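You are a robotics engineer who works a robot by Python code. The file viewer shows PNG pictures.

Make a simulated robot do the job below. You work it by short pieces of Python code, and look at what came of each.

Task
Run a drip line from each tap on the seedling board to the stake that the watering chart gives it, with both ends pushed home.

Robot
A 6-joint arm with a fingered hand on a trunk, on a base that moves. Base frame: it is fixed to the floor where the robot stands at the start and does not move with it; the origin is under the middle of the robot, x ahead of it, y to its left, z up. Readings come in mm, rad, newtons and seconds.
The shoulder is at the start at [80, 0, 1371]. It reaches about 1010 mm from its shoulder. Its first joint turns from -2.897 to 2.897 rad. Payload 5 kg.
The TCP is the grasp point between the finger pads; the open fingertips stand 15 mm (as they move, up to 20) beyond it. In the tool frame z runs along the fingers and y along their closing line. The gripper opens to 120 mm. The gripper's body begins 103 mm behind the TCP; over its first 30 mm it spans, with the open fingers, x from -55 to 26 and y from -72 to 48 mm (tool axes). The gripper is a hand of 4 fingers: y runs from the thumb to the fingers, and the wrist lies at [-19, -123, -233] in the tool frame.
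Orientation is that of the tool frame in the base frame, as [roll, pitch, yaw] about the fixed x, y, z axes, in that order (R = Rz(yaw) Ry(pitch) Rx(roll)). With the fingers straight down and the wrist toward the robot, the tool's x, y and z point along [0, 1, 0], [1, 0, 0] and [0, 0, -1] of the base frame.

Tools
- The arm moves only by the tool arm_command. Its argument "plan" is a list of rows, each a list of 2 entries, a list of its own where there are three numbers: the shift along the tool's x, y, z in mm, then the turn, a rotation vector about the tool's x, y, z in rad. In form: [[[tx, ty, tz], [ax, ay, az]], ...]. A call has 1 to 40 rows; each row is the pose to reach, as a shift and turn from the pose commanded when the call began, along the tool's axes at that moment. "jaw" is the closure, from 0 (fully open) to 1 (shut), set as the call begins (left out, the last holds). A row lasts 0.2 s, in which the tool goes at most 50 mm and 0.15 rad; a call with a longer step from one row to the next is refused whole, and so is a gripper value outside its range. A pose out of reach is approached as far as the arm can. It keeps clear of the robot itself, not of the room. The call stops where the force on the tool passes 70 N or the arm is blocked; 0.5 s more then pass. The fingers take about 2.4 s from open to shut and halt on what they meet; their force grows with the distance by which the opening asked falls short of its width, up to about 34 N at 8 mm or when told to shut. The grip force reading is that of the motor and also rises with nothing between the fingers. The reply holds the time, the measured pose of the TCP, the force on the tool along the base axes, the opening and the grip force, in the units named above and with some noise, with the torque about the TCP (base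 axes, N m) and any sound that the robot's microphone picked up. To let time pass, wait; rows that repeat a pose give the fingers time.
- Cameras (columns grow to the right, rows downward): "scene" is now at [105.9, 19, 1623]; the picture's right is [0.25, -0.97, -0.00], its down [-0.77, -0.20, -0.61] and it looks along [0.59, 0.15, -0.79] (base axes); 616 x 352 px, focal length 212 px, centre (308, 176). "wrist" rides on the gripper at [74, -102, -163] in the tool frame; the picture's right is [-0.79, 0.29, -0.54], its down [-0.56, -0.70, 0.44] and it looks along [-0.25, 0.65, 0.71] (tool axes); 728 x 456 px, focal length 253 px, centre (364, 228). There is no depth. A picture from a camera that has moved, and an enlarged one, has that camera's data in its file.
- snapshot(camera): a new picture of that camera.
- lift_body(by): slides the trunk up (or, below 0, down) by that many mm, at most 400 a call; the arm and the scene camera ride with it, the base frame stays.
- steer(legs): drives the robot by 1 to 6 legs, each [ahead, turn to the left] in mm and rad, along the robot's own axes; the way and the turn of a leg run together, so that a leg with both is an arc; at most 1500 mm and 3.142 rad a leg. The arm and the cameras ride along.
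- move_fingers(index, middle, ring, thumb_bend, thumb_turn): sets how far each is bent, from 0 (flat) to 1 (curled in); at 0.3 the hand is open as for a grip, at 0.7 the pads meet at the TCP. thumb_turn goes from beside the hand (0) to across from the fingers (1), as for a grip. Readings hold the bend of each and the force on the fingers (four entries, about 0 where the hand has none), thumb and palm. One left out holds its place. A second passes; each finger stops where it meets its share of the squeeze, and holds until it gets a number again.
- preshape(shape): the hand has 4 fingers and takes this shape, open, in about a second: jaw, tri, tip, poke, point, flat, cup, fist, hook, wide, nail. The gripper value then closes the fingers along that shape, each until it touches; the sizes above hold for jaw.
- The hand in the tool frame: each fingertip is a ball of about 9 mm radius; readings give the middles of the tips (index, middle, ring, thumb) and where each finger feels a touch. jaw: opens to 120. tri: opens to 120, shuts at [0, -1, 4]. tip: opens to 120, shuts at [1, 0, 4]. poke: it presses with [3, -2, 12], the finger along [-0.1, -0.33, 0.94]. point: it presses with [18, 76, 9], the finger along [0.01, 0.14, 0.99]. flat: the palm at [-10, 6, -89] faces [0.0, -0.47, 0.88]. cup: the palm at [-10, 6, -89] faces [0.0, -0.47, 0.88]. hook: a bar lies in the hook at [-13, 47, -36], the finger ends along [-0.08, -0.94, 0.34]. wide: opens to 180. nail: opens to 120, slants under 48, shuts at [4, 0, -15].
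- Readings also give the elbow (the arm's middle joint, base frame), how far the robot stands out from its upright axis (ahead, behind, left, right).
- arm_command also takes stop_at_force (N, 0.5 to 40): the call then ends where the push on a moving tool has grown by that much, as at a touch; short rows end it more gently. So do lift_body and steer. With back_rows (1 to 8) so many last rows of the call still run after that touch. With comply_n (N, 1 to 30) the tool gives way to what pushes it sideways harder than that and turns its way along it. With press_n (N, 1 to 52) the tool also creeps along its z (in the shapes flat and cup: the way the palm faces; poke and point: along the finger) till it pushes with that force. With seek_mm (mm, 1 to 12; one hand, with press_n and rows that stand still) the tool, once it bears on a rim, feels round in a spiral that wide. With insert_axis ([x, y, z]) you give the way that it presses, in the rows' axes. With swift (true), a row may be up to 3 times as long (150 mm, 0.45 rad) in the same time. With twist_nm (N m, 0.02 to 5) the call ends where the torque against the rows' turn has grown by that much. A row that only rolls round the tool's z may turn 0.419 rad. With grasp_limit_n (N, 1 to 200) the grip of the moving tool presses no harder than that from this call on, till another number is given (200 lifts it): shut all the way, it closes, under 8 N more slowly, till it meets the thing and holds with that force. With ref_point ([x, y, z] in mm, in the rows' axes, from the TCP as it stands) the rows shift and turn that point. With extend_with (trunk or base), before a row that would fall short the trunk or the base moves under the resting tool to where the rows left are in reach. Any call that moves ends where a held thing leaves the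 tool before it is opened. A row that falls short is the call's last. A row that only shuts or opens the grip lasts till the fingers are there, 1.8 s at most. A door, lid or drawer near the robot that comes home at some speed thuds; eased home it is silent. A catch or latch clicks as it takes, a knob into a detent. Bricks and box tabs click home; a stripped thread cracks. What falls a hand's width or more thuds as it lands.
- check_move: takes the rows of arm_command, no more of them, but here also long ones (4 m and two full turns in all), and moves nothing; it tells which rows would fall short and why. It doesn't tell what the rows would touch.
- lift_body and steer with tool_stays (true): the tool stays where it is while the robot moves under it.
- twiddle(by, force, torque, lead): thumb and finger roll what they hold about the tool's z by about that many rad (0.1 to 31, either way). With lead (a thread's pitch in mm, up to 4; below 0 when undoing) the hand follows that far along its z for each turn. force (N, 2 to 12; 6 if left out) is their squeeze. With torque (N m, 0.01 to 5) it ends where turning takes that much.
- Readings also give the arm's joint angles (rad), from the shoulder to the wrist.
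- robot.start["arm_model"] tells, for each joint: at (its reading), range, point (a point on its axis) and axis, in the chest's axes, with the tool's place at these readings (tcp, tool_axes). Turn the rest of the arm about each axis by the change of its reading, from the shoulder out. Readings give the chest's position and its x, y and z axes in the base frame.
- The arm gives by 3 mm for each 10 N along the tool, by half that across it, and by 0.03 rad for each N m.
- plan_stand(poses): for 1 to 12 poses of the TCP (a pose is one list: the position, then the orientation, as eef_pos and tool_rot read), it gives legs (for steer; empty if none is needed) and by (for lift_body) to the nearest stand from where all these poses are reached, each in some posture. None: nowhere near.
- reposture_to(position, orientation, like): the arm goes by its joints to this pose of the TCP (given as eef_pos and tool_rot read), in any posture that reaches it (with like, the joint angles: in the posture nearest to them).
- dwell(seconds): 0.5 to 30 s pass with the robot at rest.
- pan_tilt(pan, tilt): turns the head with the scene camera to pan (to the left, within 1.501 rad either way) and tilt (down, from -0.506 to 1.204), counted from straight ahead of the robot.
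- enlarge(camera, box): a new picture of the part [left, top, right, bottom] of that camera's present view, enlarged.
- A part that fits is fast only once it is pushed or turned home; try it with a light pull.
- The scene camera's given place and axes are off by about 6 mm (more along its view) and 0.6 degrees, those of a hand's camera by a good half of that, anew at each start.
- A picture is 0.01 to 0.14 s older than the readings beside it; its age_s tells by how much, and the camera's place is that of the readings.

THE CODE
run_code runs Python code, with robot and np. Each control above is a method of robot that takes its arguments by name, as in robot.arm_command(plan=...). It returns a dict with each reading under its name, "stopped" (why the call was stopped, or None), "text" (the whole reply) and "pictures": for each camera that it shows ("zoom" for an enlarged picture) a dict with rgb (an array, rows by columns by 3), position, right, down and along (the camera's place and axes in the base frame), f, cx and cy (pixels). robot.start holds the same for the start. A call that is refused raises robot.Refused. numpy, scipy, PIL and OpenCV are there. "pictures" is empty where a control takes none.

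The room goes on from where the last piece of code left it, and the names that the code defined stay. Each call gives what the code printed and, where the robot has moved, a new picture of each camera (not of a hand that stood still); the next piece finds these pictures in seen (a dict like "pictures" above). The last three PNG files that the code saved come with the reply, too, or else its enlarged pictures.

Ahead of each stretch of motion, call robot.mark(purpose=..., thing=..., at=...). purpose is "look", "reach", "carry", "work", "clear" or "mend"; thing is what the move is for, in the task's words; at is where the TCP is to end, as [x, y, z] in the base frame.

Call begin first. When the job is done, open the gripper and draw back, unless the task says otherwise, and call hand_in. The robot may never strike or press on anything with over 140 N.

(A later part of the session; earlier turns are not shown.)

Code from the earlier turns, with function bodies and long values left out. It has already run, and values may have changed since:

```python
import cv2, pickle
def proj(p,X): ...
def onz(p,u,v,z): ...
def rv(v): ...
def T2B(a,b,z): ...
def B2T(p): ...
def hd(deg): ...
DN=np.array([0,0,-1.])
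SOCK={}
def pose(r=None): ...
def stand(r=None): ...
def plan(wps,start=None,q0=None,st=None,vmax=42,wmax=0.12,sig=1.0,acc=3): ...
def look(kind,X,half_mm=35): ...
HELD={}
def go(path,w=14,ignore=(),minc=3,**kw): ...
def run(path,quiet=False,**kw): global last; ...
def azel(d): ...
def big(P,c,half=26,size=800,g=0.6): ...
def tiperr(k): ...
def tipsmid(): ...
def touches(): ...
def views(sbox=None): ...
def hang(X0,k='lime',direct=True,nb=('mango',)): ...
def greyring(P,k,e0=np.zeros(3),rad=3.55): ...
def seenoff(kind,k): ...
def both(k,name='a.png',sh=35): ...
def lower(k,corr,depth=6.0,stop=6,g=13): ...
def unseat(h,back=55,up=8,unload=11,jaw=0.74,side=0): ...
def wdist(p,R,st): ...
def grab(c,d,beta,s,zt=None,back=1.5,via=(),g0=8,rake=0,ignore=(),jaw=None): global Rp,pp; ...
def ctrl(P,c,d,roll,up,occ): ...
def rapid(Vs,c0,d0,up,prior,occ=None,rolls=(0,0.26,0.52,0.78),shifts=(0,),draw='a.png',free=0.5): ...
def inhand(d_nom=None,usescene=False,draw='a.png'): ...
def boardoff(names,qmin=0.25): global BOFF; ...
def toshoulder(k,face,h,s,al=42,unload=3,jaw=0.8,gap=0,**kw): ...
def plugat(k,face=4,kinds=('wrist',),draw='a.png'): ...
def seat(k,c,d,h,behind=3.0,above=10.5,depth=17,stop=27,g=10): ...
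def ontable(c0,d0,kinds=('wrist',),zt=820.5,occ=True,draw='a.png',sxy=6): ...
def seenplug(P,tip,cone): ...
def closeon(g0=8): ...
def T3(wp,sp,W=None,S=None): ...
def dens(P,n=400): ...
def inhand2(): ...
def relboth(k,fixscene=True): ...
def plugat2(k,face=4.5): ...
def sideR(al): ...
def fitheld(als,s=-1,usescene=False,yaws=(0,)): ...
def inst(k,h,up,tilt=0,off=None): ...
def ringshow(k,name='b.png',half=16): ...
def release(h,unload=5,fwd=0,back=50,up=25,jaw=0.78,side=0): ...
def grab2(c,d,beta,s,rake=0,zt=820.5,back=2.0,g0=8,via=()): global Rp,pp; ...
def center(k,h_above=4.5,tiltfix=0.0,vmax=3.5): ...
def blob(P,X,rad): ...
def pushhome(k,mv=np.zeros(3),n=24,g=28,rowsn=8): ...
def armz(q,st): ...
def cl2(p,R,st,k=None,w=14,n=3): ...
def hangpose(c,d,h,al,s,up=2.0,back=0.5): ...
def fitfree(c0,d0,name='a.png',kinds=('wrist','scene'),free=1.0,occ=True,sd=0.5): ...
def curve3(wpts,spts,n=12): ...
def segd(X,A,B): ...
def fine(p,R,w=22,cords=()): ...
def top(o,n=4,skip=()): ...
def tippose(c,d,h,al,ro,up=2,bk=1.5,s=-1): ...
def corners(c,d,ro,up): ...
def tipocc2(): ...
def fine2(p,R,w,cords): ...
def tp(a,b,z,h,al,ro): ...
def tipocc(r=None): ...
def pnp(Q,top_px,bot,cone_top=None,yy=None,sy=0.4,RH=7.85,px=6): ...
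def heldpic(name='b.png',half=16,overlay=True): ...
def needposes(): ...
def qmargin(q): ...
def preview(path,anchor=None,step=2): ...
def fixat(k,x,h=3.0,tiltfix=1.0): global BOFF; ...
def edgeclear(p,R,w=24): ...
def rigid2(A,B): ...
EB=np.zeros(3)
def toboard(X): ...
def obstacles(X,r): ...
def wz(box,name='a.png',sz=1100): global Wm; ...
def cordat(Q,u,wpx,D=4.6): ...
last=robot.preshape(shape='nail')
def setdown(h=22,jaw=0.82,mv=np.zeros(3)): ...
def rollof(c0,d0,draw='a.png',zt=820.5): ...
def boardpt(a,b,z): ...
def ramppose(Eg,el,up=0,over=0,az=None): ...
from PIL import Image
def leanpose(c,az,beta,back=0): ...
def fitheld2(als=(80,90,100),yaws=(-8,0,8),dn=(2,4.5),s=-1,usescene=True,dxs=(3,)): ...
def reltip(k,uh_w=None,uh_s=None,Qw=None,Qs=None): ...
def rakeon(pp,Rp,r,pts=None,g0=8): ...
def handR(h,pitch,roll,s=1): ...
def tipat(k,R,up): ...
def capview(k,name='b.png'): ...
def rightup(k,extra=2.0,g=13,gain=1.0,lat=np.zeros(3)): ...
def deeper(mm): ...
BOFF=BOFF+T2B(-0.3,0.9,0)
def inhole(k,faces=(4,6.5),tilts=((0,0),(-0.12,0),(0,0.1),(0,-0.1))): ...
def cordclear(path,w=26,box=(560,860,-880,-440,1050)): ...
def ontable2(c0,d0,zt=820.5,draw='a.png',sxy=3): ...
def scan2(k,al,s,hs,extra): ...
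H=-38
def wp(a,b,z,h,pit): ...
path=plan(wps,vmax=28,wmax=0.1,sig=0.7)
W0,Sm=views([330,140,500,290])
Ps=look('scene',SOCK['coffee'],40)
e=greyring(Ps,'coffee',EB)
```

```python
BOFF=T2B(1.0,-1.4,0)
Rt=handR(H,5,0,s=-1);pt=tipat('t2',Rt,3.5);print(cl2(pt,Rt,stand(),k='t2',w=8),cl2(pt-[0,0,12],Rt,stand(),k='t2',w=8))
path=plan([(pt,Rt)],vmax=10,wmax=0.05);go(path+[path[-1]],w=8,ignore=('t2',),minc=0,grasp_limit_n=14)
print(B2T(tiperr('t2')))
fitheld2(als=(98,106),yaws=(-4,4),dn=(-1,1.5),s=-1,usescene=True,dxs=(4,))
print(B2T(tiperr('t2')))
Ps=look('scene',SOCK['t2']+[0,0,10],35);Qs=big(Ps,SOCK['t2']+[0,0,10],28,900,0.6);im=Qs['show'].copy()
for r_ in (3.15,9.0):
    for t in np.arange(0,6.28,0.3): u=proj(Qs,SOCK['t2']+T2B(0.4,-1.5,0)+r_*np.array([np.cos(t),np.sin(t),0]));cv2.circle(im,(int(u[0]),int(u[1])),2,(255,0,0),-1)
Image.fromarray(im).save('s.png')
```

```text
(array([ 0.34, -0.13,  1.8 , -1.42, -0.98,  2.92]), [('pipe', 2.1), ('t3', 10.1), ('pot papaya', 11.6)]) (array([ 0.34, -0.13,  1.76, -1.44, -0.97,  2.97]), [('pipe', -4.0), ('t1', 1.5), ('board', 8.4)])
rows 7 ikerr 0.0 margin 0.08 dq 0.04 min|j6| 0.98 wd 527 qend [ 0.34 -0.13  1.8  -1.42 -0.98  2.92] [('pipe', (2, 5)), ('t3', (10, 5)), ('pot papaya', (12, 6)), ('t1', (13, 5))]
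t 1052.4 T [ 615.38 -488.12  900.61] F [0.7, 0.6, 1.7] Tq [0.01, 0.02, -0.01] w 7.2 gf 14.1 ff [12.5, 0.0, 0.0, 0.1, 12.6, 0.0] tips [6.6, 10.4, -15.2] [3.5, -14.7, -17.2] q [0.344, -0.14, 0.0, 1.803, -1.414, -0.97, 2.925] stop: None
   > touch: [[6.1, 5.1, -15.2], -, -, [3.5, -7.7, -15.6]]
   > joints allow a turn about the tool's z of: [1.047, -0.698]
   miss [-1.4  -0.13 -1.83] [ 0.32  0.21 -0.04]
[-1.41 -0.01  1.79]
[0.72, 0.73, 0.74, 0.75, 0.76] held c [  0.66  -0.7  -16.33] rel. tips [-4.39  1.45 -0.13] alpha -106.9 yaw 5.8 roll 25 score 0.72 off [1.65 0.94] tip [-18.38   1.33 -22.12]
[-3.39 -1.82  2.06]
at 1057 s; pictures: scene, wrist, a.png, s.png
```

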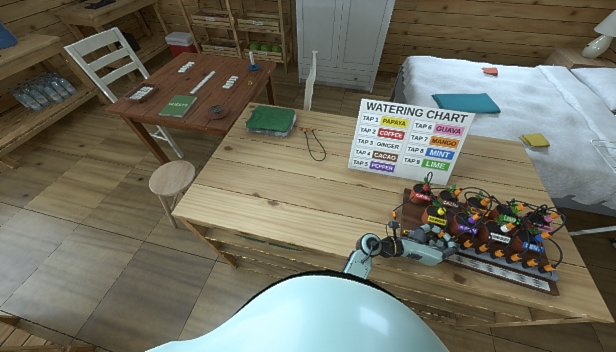

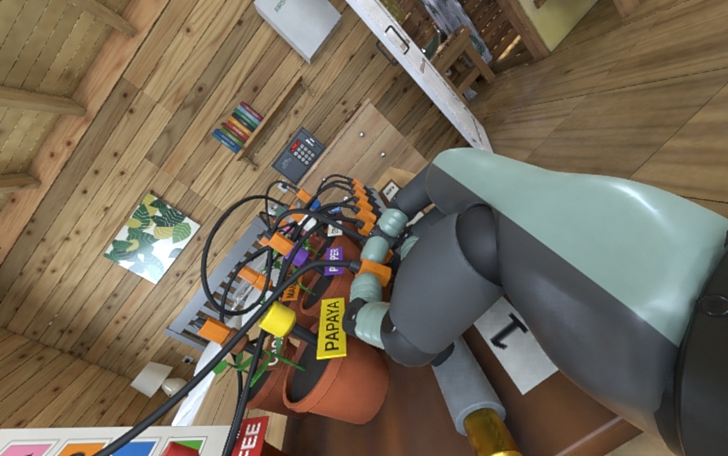

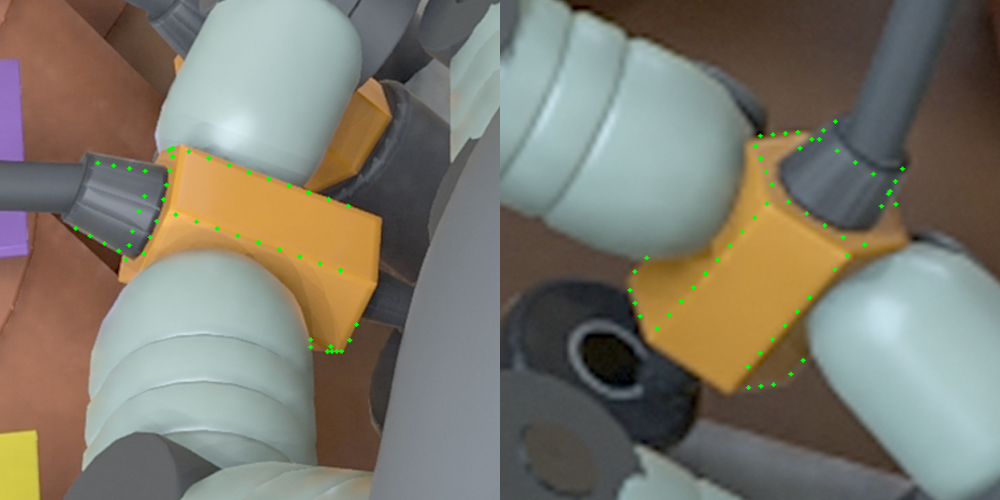

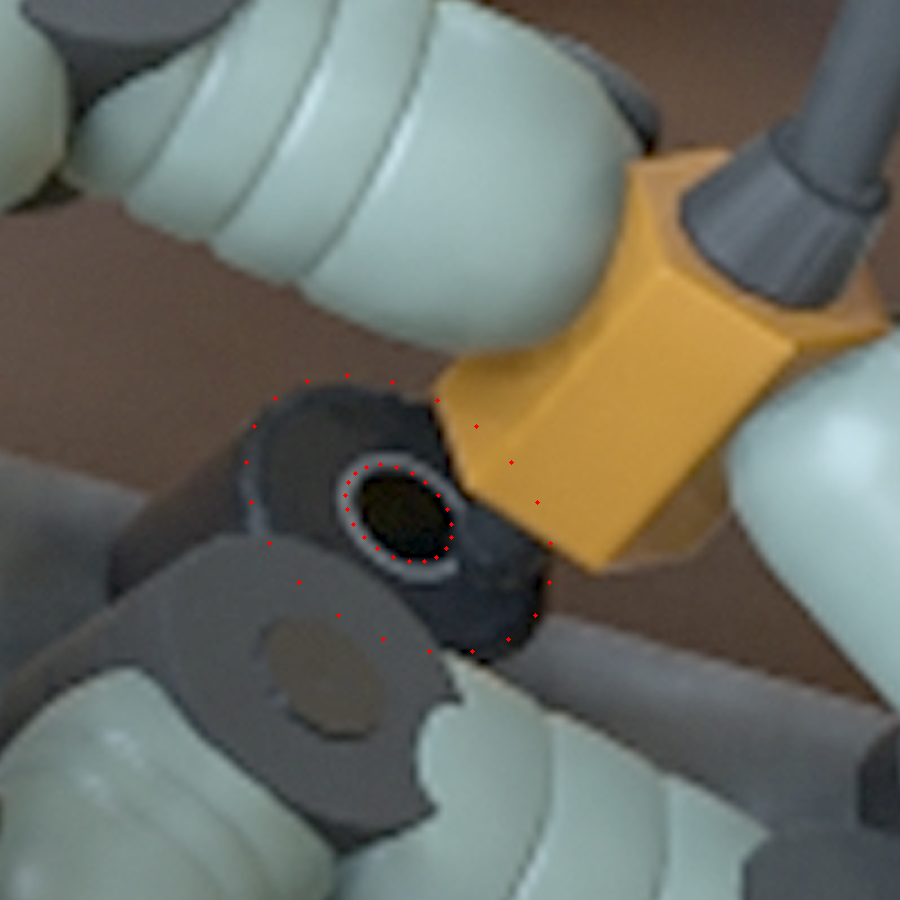

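```python
def stack(kind,X,half,n=4):
    Ps=[look(kind,X,half) for i in range(n)];P=dict(Ps[0]);P['rgb']=np.mean([p['rgb'] for p in Ps],0).astype(np.uint8);return P
Ps=stack('scene',SOCK['t2']+[0,0,6],30);Qs=big(Ps,SOCK['t2']+[0,0,4],16,900,0.42);im=Qs['show'].copy()
p,R=pose();s=Qs['f']/((SOCK['t2']-Qs['position'])@Qs['along'])
for t in (11,14,17,20): u=proj(Qs,p+R@(HELD['c']+t*HELD['d']))+HELD['off']*s;cv2.circle(im,(int(u[0]),int(u[1])),4,(0,255,0),1)
Image.fromarray(im).save('s.png');print(s,proj(Qs,SOCK['t2']),[proj(Qs,SOCK['t2']+T2B(*x))-proj(Qs,SOCK['t2']) for x in np.eye(3)])
Qa=capview('t2');print(last['text'])
```

```text
27.99925766091362 [400.35 496.18] [array([ -3.22, -26.34]), array([-29.69,  -6.51]), array([ 13.45, -10.57])]
time_s: 1052.4
eef_pos: [748.0, -236.9, 899.2]
tool_rot: [-3.073, -1.479, -0.365]
ft_force: [0.7, 0.6, 1.7]
torque: [0.01, 0.02, -0.01]
grip_width: 7.2
gripper_force: 14.1
shape: nail
bend: [0.75, 1.0, 1.0, 0.48, 1.0]
finger forces: [12.5, 0.0, 0.0, 0.1, 12.6, 0.0]
fingertips: [[6.6, 10.4, -15.2], [-10.4, -2.8, -69.3], [-33.6, -4.8, -78.0], [3.5, -14.7, -17.2]]
touch: [[6.1, 5.1, -15.2], -, -, [3.5, -7.7, -15.6]]
joint angles: [0.344, -0.14, 0.0, 1.803, -1.414, -0.97, 2.925]
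elbow: [222.0, -53.3, 909.4]
joints allow a turn about the tool's z of: [1.047, -0.698]
trunk travel left (down, up): [-597.0, 243.0]
robot x, y, heading: [157.5, -83.6, 0.358]
stands out: [519.0, 296.0, 338.0, 380.0]
chest position: [161.7, -82.5, 1317.5]
chest axes: [[0.937, 0.3493, 0.0], [-0.3493, 0.937, 0.0], [0.0, 0.0, 1.0]]
head pan, tilt: [0.248, 0.916]
at 1057 s; pictures: s.png, b.png
```

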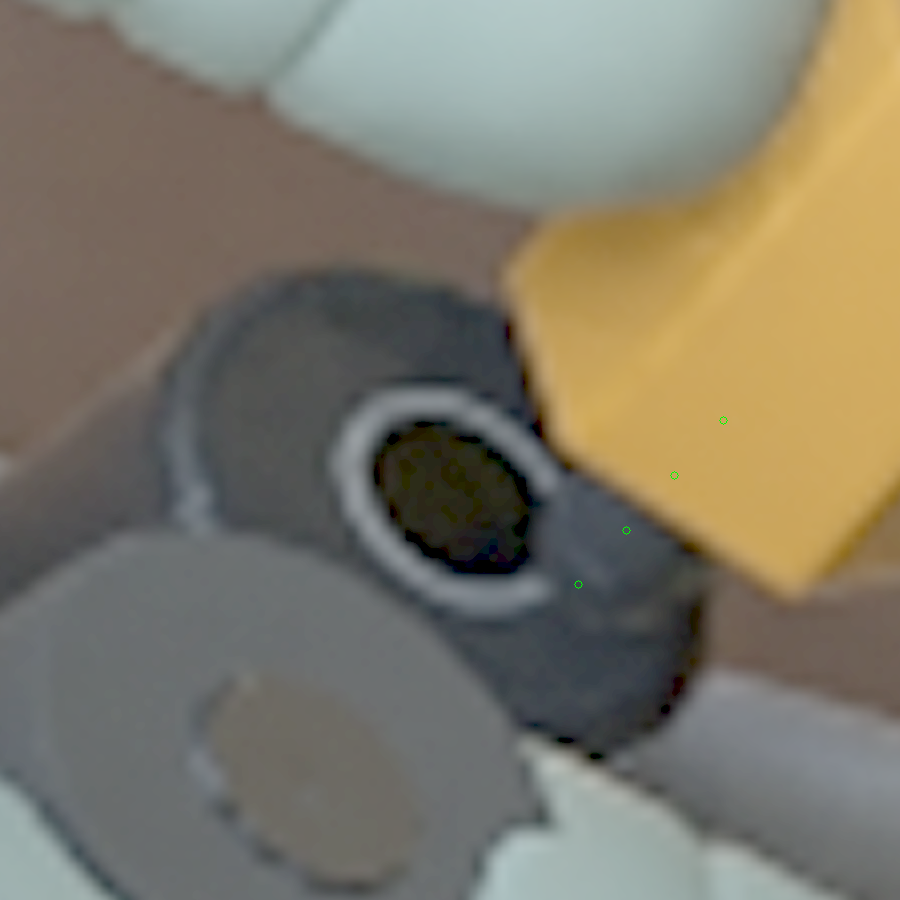

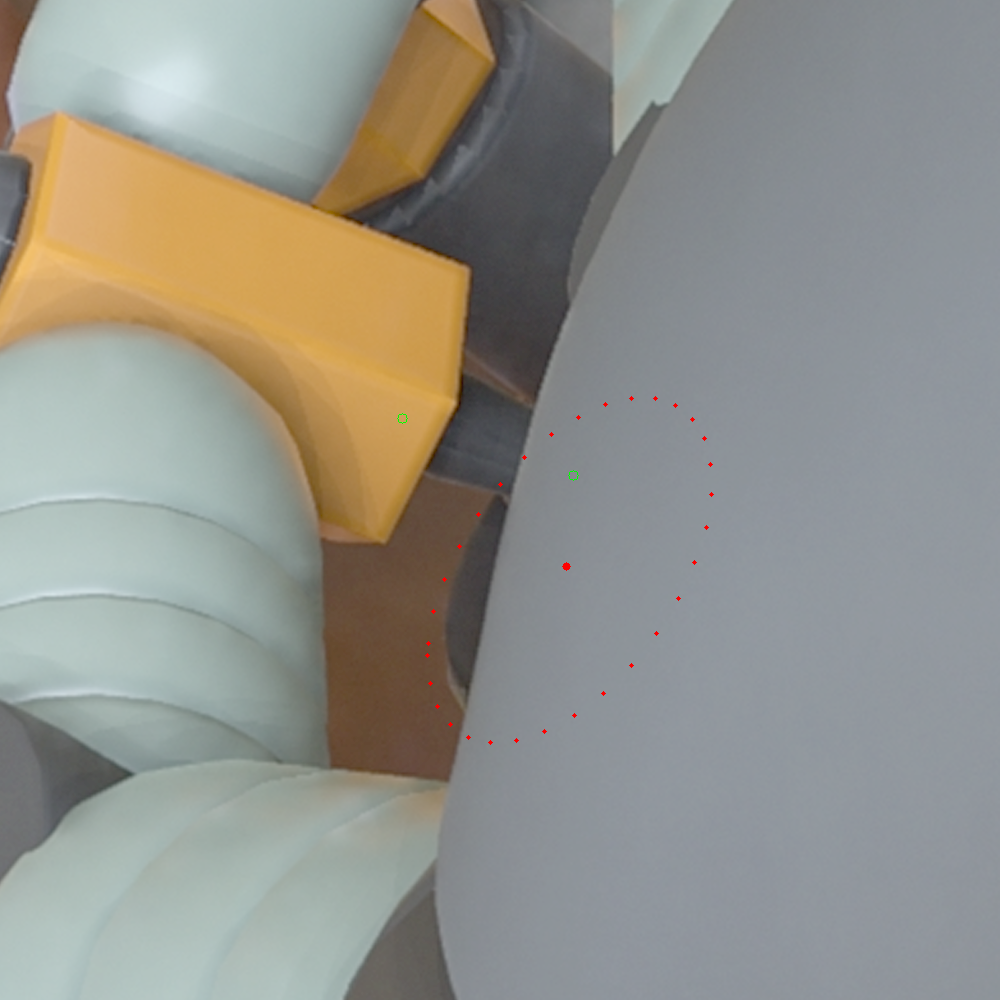

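```python
robot.mark(purpose='work',thing='drip line end into tap 2',at=(pose()[0]-[0,0,10]).round().tolist())
pn,Rn=pose();mv=T2B(2.3,3.0,0)
run([(pn+[0,0,1.6]+mv*0.1,Rn),(pn+[0,0,2.0]+mv*0.55,Rn),(pn+[0,0,1.5]+mv*0.95,Rn),(pn+[0,0,1.0]+mv,Rn),(pn+[0,0,1.0]+mv,Rn)]);touches()
def tipview(k):
    Ps=stack('scene',SOCK[k]+[0,0,6],30);Qs=big(Ps,SOCK[k]+[0,0,4],16,900,0.42);im=Qs['show'].copy()
    p,R=pose();s=Qs['f']/((SOCK[k]-Qs['position'])@Qs['along'])
    for t in (11,14,17,20): u=proj(Qs,p+R@(HELD['c']+t*HELD['d']))+HELD['off']*s;cv2.circle(im,(int(u[0]),int(u[1])),4,(0,255,0),1)
    Image.fromarray(im).save('s.png');return Qs
fitheld2(als=(100,107),yaws=(-1,5),dn=(-1,1.5),s=-1,usescene=True,dxs=(4,));print(B2T(tiperr('t2')))
Qs=tipview('t2');Qa=capview('t2')
```

```text
t 1058.5 T [ 617.5 -485.7  902.1] F [0.1, 0.6, -0.2] Tq [0.01, -0.04, 0.0] w 6.9 gf 14.4 ff [12.5, 0.0, 0.0, 0.0, 12.6, 0.1] tips [6.1, 10.9, -13.8] [4.2, -15.9, -16.8] q [0.332, -0.136, 0.0, 1.796, -1.428, -0.981, 2.934] stop: None
   > touch: [[5.4, 5.3, -14.9], -, -, [3.6, -8.3, -16.0]]
   > joints allow a turn about the tool's z of: [1.047, -0.698]
   miss [-0.18 -0.58  0.5 ] [-0.43 -0.35  0.03]
   touch offsets [-0.7 -5.6 -1.1] [-0.6  7.6  0.8]
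[0.73, 0.73, 0.73, 0.73, 0.73] held c [  1.56  -1.25 -17.03] rel. tips [-3.59  1.25 -1.73] alpha -105.3 yaw 4.6 roll 24 score 0.72 off [0.85 0.66] tip [-17.67   0.37 -22.29]
[-0.72  1.26  4.1 ]
at 1059 s; pictures: scene, wrist, a.png, s.png, b.png
```

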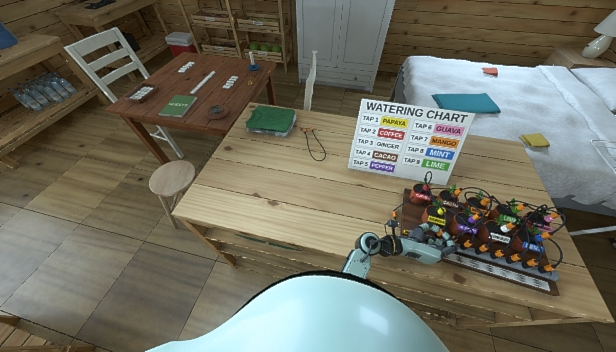

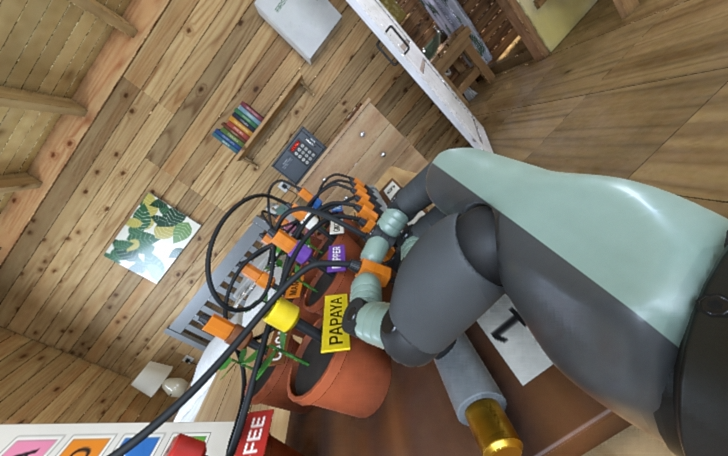

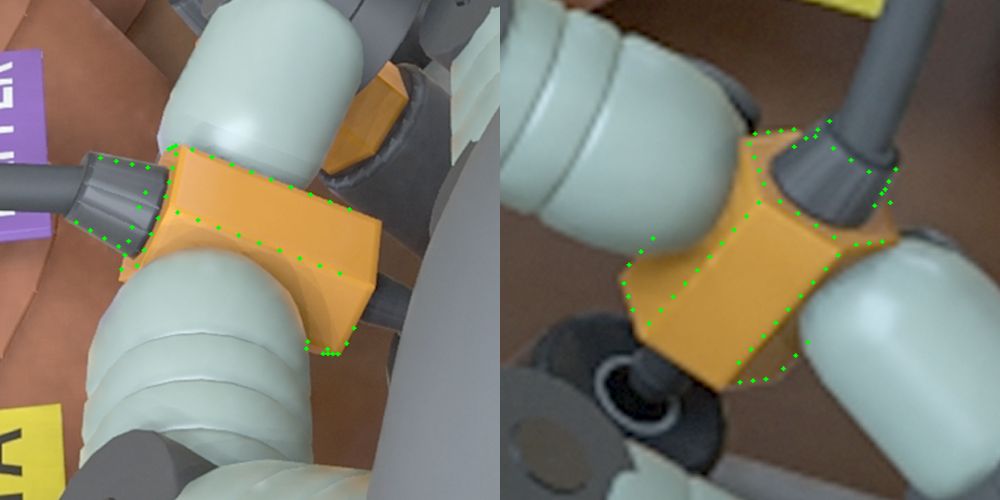

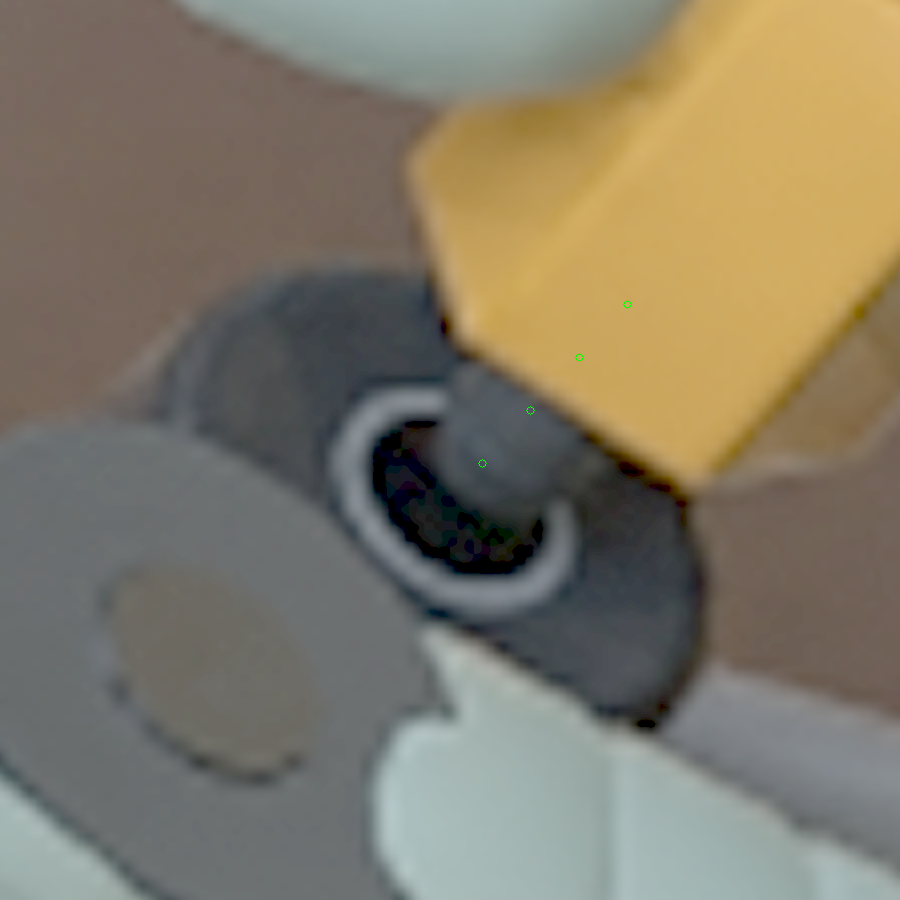

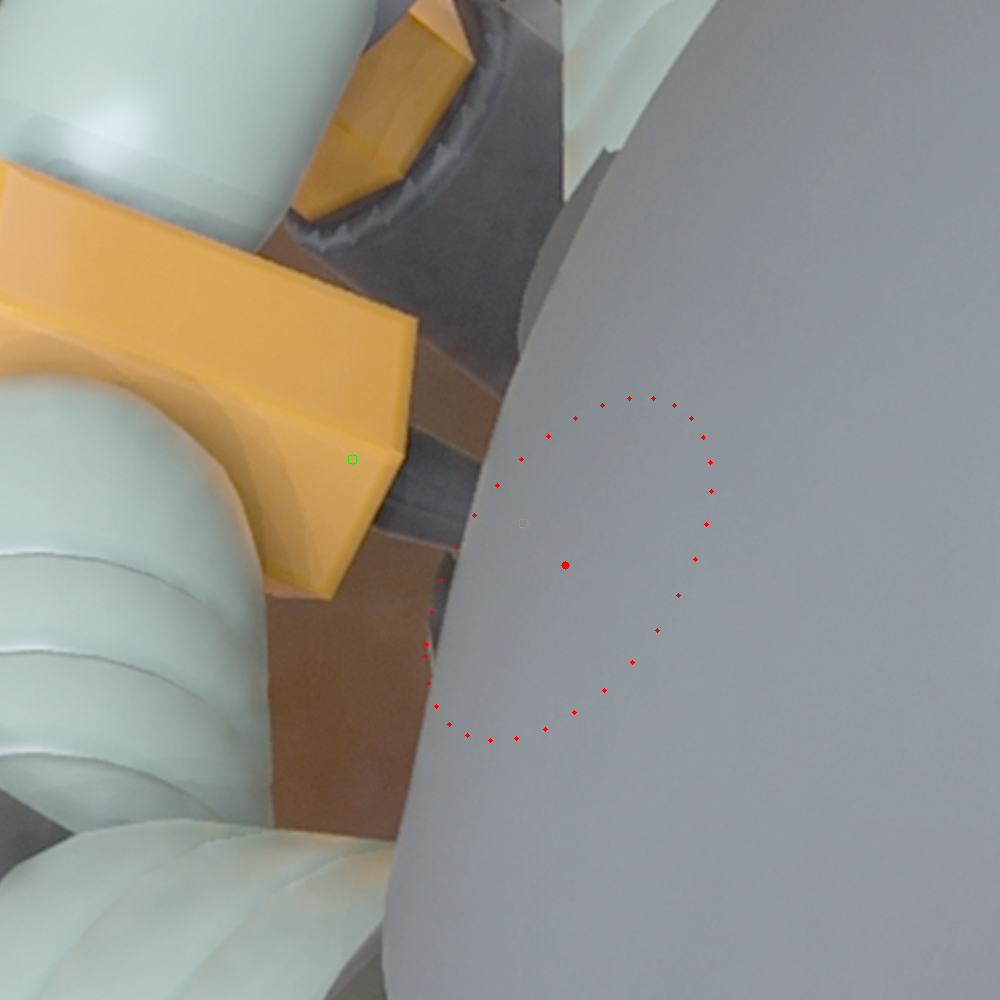

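```python
pn,Rn=pose()
run([(pn-[0,0,z_],Rn) for z_ in (1.5,3,4.5,6,7,7)],stop_at_force=3.2,grasp_limit_n=12);touches()
fitheld2(als=(100,107),yaws=(-1,5),dn=(-1,1.5),s=-1,usescene=True,dxs=(4,));print(B2T(tiperr('t2')))
Qs=tipview('t2')
```

```text
t 1060.1 T [ 616.91 -485.74  898.12] F [0.7, -1.7, 2.0] Tq [0.01, 0.04, 0.03] w 6.8 gf 12.3 ff [12.7, 0.1, 0.0, 0.1, 11.5, 0.1] tips [4.6, 12.7, -15.3] [3.6, -16.0, -15.3] q [0.333, -0.138, 0.0, 1.789, -1.431, -0.976, 2.943] stop: stopped in row 5: the force on the tool changed by as much as was asked; the commanded pose now lies on the row's line, as far along as the tool got
   > touch: [[4.9, 5.6, -14.9], -, -, [4.9, -8.2, -15.7]]
   > joints allow a turn about the tool's z of: [1.047, -0.698]
   > stopped in row 5: the force on the tool changed by as much as was asked; the commanded pose now lies on the row's line, as far along as the tool got
   miss [-0.58 -0.04  3.01] [ 0.03  0.14 -0.05]
   touch offsets [ 0.3 -7.1  0.4] [ 1.3  7.8 -0.4]
[0.71, 0.71, 0.71, 0.72, 0.74] held c [  0.93  -0.71 -16.12] rel. tips [-3.17  0.94 -0.82] alpha -109.4 yaw 1.1 roll 27 score 0.72 off [0.94 0.28] tip [-17.92  -0.31 -22.78]
[-1.31  2.1  -0.04]
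at 1060 s; pictures: scene, wrist, a.png, s.png
```

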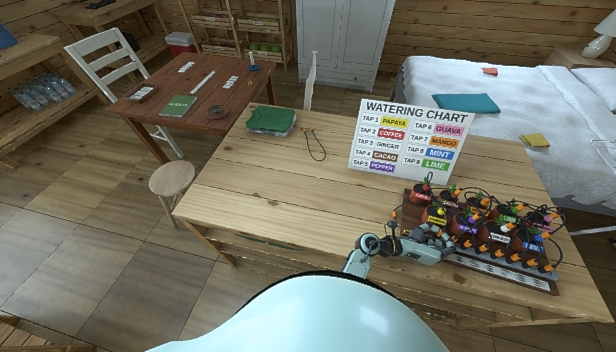

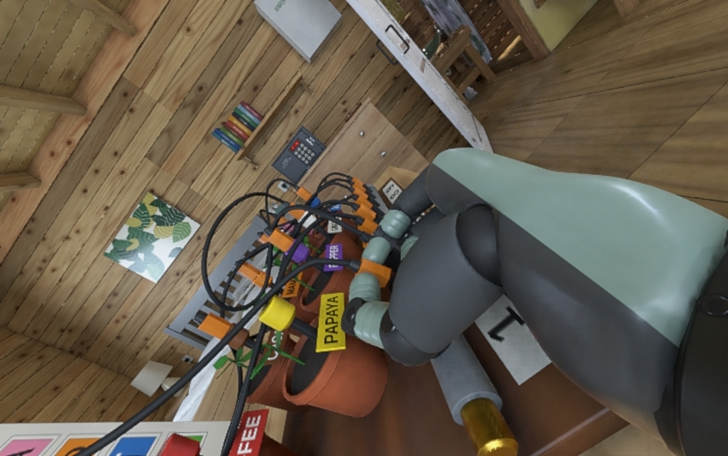

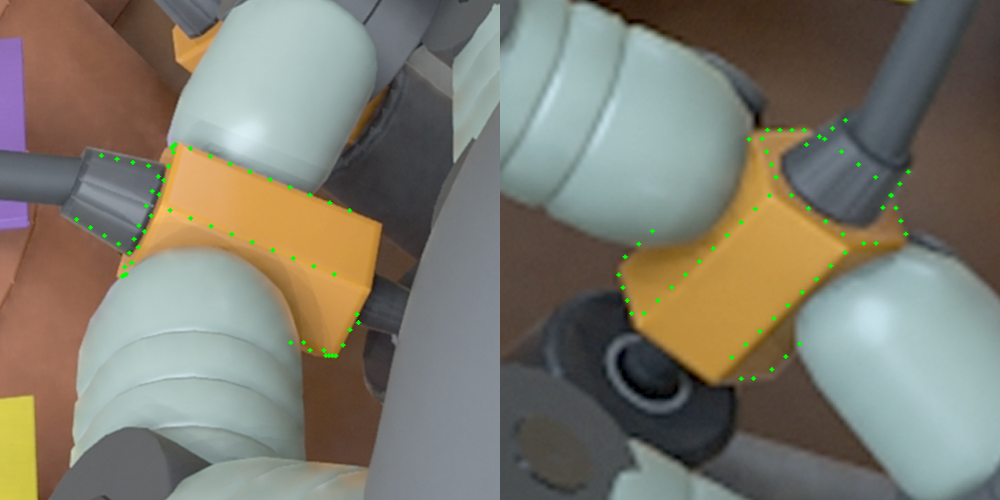

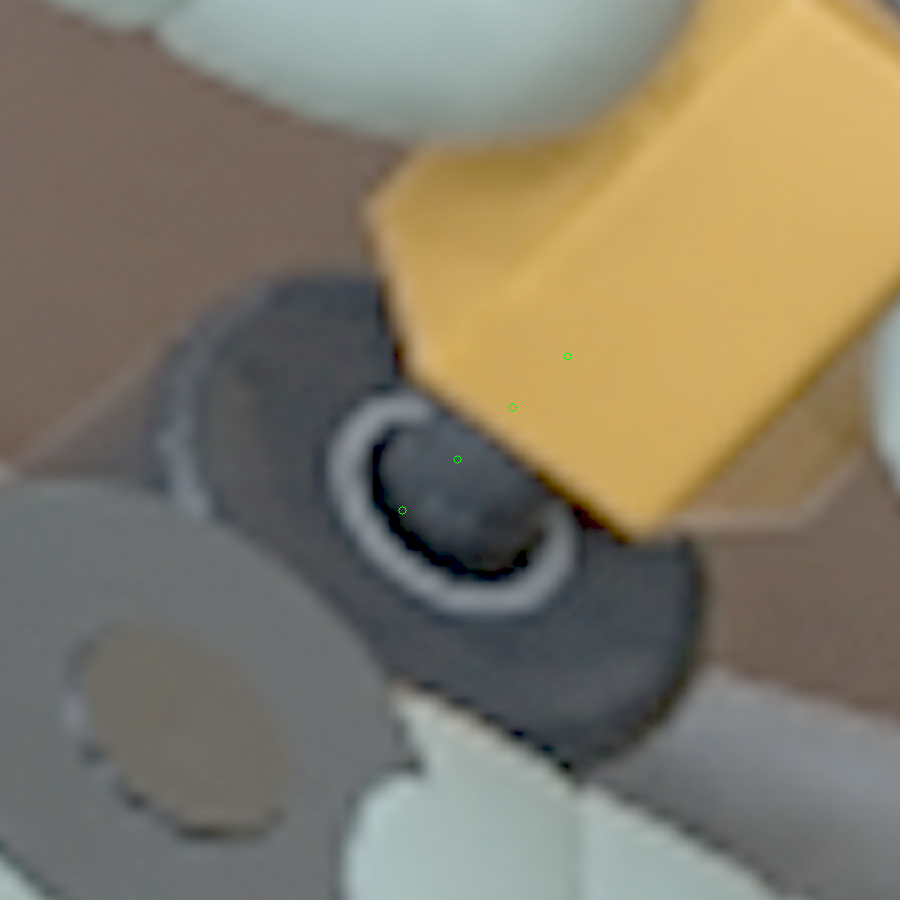

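```python
pn,Rn=pose();piv=pn+Rn@(HELD['c']-3.6*HELD['d']);e=piv-SOCK['t2']-BOFF;print(B2T(e),B2T(tipsmid()-SOCK['t2']-BOFF))
mv=-e*[1,1,0];mv=mv+mv/np.linalg.norm(mv)*1.0;print(B2T(mv))
run([(pn+mv*t_,Rn) for t_ in (0.08,0.22,0.4,0.58,0.75,0.9,1,1)],press_n=4.5,insert_axis=(Rn.T@DN).tolist(),grasp_limit_n=8.5);touches()
fitheld2(als=(86,95,104),yaws=(-1,5),dn=(-1,1.5),s=-1,usescene=True,dxs=(4,));print(B2T(tiperr('t2')),azel(pose()[1]@HELD['d']))
Qs=tipview('t2')
```

```text
[ 6.69 -3.52 21.44] [ 6.91 -2.59 21.25]
[-7.57  3.99  0.  ]
t 1061.9 T [ 611.26 -480.91  896.95] F [2.5, -0.3, 3.1] Tq [0.03, 0.01, -0.02] w 6.3 gf 8.4 ff [7.9, 0.0, 0.0, 0.0, 7.5, 0.1] tips [5.1, 10.5, -15.1] [5.0, -15.1, -17.1] q [0.326, -0.155, 0.0, 1.799, -1.44, -0.983, 2.955] stop: None
   > touch: [[4.1, 6.8, -14.5], -, -, [4.5, -8.7, -16.1]]
   > joints allow a turn about the tool's z of: [0.873, -0.524]
   miss [ 1.92  0.84 -1.16] [-0.08 -0.12  0.05]
   touch offsets [-1.  -3.7  0.6] [-0.5  6.4  1. ]
[0.48, 0.48, 0.49, 0.5, 0.71] held c [  3.57  -0.8  -15.87] rel. tips [-1.48  1.5   0.23] alpha -88.3 yaw 1.8 roll 25 score 0.71 off [1.27 1.34] tip [-16.41  -0.18 -15.28]
[-1.04  2.11 -0.39] (np.float64(172.9), np.float64(-86.3))
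at 1062 s; pictures: scene, wrist, a.png, s.png
```

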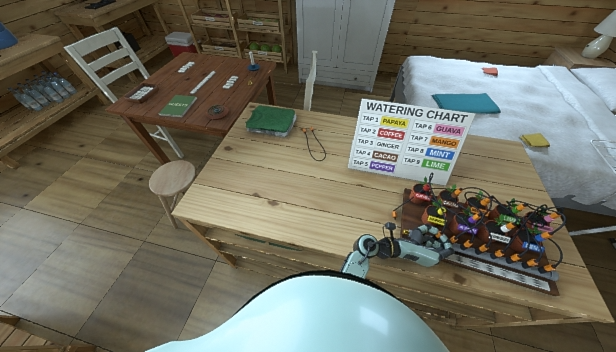

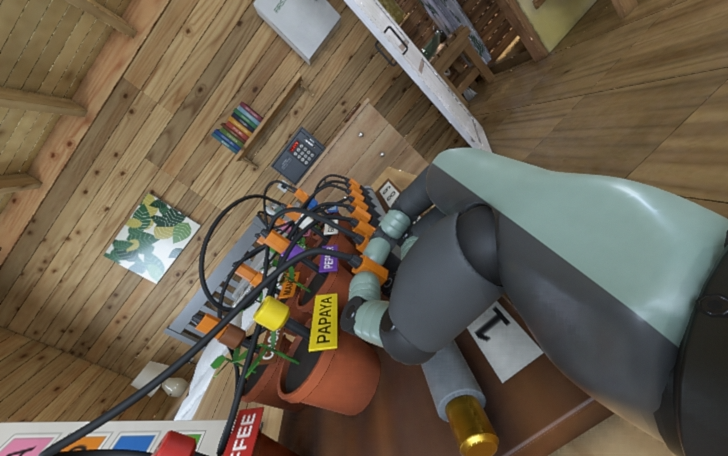

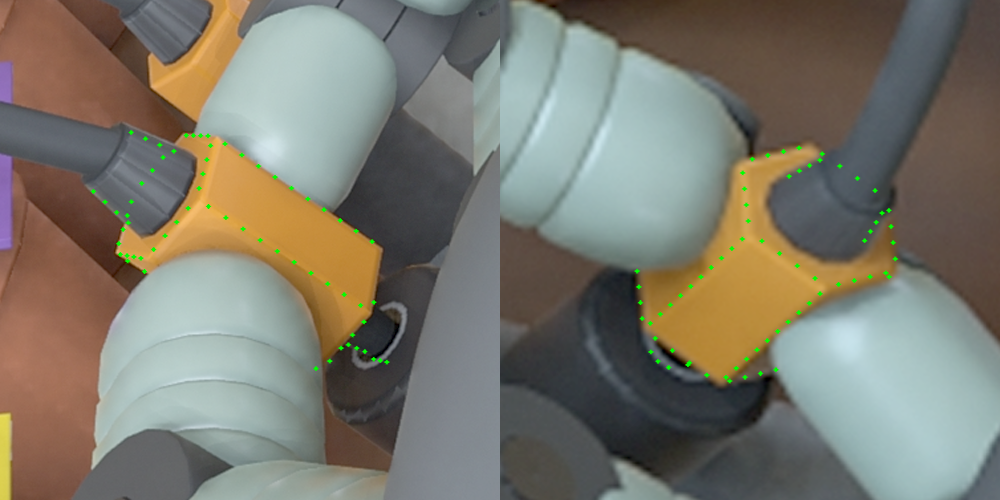

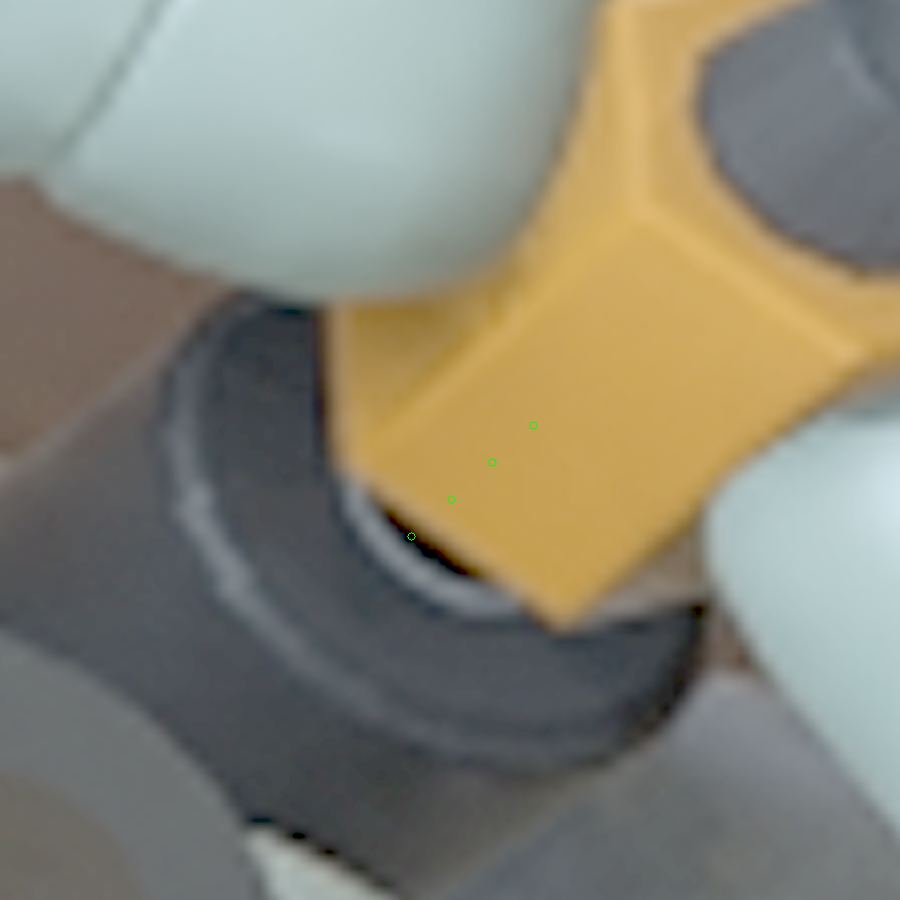

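```python
e=ringshow('t2');c,d=inhole('t2',faces=(5,7))
print(cl2(pose()[0]-[0,0,11],pose()[1],stand(),k='t2',w=8))
```

```text
ring [ 1.35 -3.48  0.  ] 0.72 3.28
face [-0.21  1.59  8.54] dir [-161.  -87.] score 0.67 rel tips [-1.51  1.57  0.43] d [-1.    0.04  0.06]
(array([ 0.32, -0.15,  1.76, -1.46, -0.98,  2.99]), [('t1', -3.9), ('pipe', 2.1), ('board', 7.1)])
at 1062 s; pictures: b.png, a.png
```

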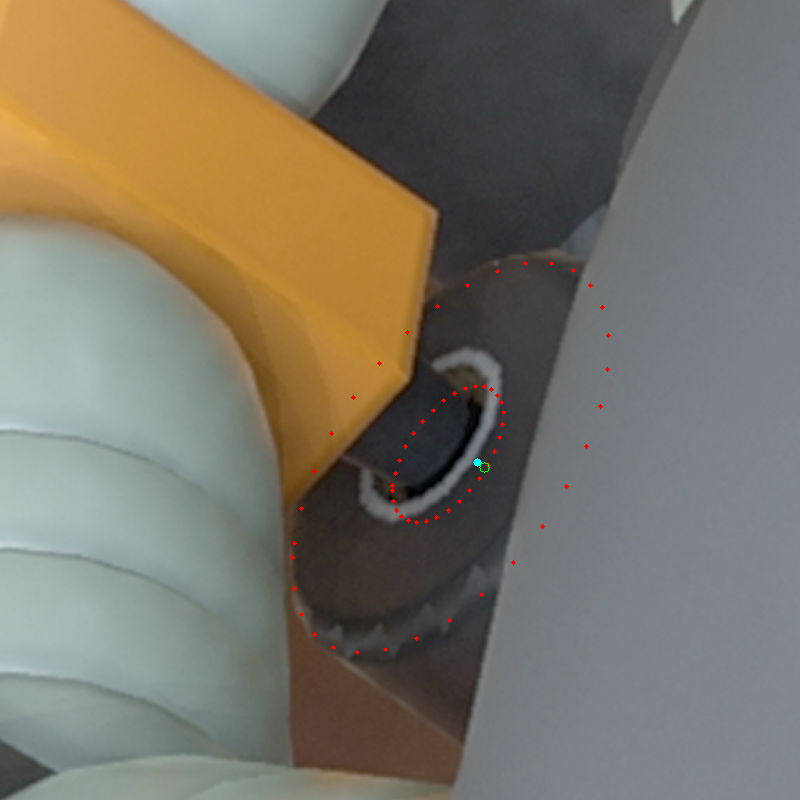

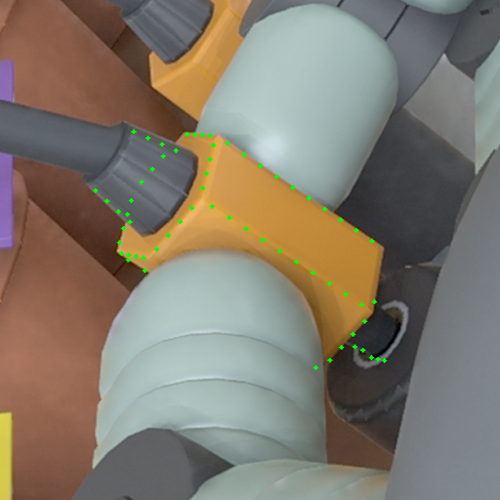

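```python
pn,Rn=pose();piv=tipsmid();path=[]
for t_ in (0.15,0.45,0.8,1,1):
    M=rv(Rn[:,1]*np.sign(Rn[:,1]@hd(H+90))*np.radians(6)*t_);path.append((piv+M@(pn-piv)+T2B(-1.0,0.2,0)*t_,M@Rn))
print(azel(path[-1][1][:,2]),cl2(path[-1][0]-[0,0,11],path[-1][1],stand(),k='t2',w=8))
run(path,press_n=5.5,insert_axis=(Rn.T@DN).tolist(),grasp_limit_n=13);touches()
c,d=inhole('t2',faces=(5,7));Qa=capview('t2')
```

```text
(np.float64(-38.0), np.float64(-10.9)) (array([ 0.32, -0.15,  1.83, -1.32, -1.02,  2.8 ]), [('t1', -1.8), ('pipe', 6.2), ('board', 11.3)])
t 1063.0 T [ 609.7  -480.73  893.49] F [5.4, 0.6, 4.9] Tq [0.04, 0.02, -0.02] w 4.8 gf 13.5 ff [14.7, 0.1, 0.0, 0.0, 12.2, 0.1] tips [6.0, 9.9, -14.1] [5.0, -15.1, -17.1] q [0.33, -0.157, 0.0, 1.862, -1.304, -1.011, 2.77] stop: None
   > touch: [[4.2, 4.1, -12.4], -, -, [4.9, -8.5, -16.4]]
   > joints allow a turn about the tool's z of: [1.222, -1.047]
   miss [ 0.04 -0.48 -1.87] [ 0.12 -0.15  0.17]
   touch offsets [-1.8 -5.8  1.7] [-0.1  6.6  0.7]
face [-0.9   1.18  7.3 ] dir [-175.  -87.] score 0.65 rel tips [-1.19  1.85  0.35] d [-0.99  0.04  0.15]
at 1063 s; pictures: scene, wrist, a.png, b.png
```

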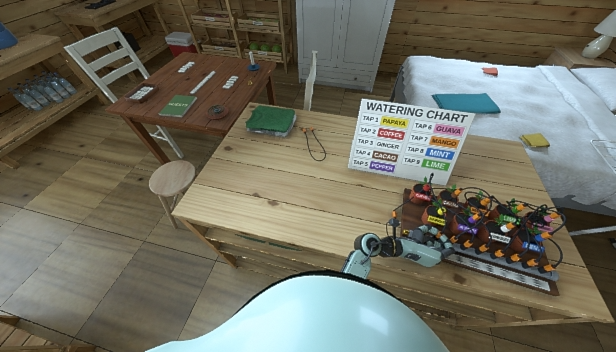

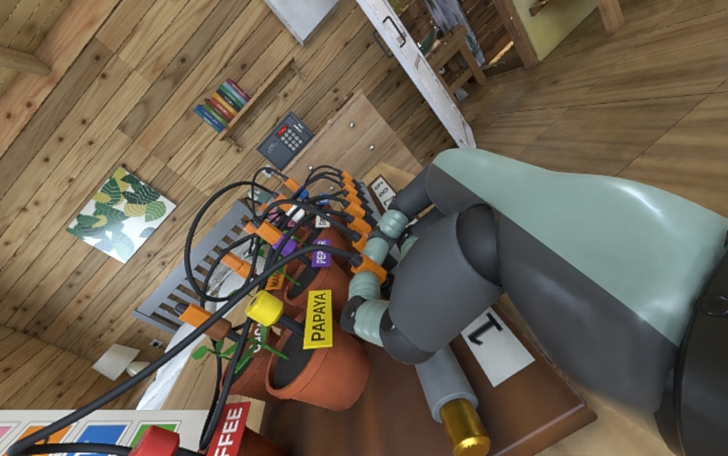

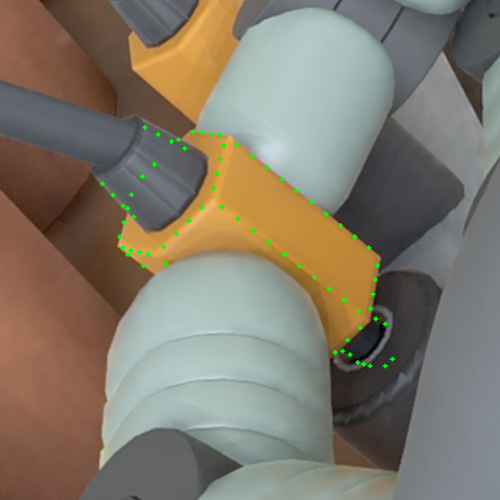

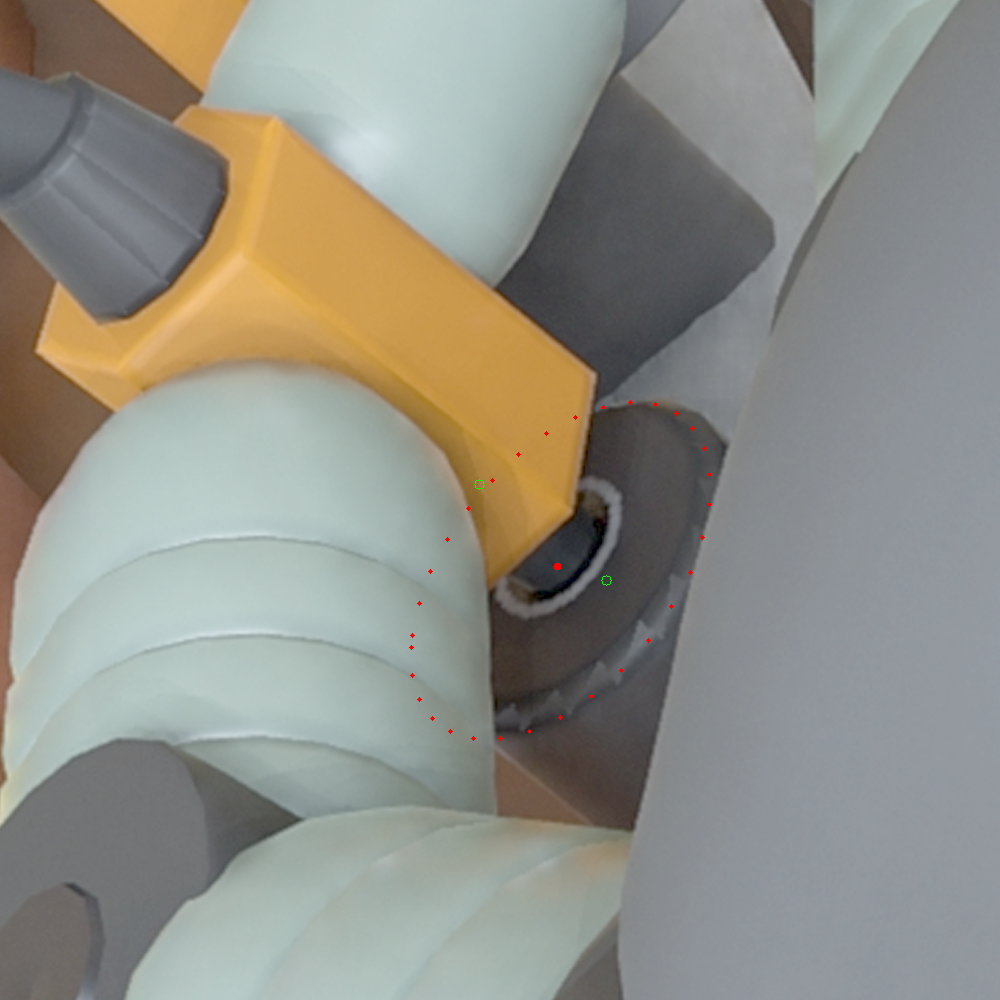

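```python
pn,Rn=pose();lat=T2B(1.2,-0.4,0)
run([(pn+lat*t_,Rn) for t_ in (0.6,1,1)],grasp_limit_n=29,jaw=1.0);touches()
pn,Rn=pose()
run([(pn-[0,0,z_],Rn) for z_ in (2,4,6,8,10,11.5,11.5,11.5)],stop_at_force=23);touches()
print('tips mid',B2T(tipsmid()-SOCK['t2']-BOFF),'snap' in last['text']);Qa=capview('t2')
```

```text
t 1063.9 T [ 610.28 -480.34  892.82] F [2.0, 2.1, 3.1] Tq [0.03, 0.02, -0.01] w 4.3 gf 29.4 ff [26.2, 0.1, 0.0, 0.1, 27.0, 0.1] tips [6.0, 9.9, -14.1] [4.1, -13.9, -17.5] q [0.328, -0.155, 0.0, 1.861, -1.304, -1.012, 2.77] stop: None
   > touch: [[5.3, 5.8, -14.8], -, -, [4.6, -7.5, -16.1]]
   > joints allow a turn about the tool's z of: [1.222, -1.047]
   miss [-0.63  0.79 -0.67] [-0.   -0.01 -0.01]
   touch offsets [-0.7 -4.1 -0.7] [0.5 6.4 1.4]
t 1065.6 T [ 608.56 -481.01  886.75] F [1.8, -1.2, 15.0] Tq [0.1, 0.17, -0.01] w 4.4 gf 28.8 ff [28.5, 0.0, 0.0, 0.0, 27.2, 0.0] tips [6.0, 9.9, -14.1] [5.0, -13.1, -17.4] q [0.33, -0.155, 0.0, 1.838, -1.318, -1.005, 2.796] stop: None
   > mean force: [1.6, -0.56, 15.16]
   > touch: [[4.9, 6.4, -14.1], -, -, [5.3, -6.6, -16.6]]
   > joints allow a turn about the tool's z of: [1.222, -1.047]
   > heard: snap
   miss [-1.72 -0.67  5.43] [-0.01 -0.11 -0.06]
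   touch offsets [-1.1 -3.5  0. ] [0.3 6.5 0.8]
tips mid [-1.18  1.81 12.78] True
at 1066 s; pictures: scene, wrist, b.png
```

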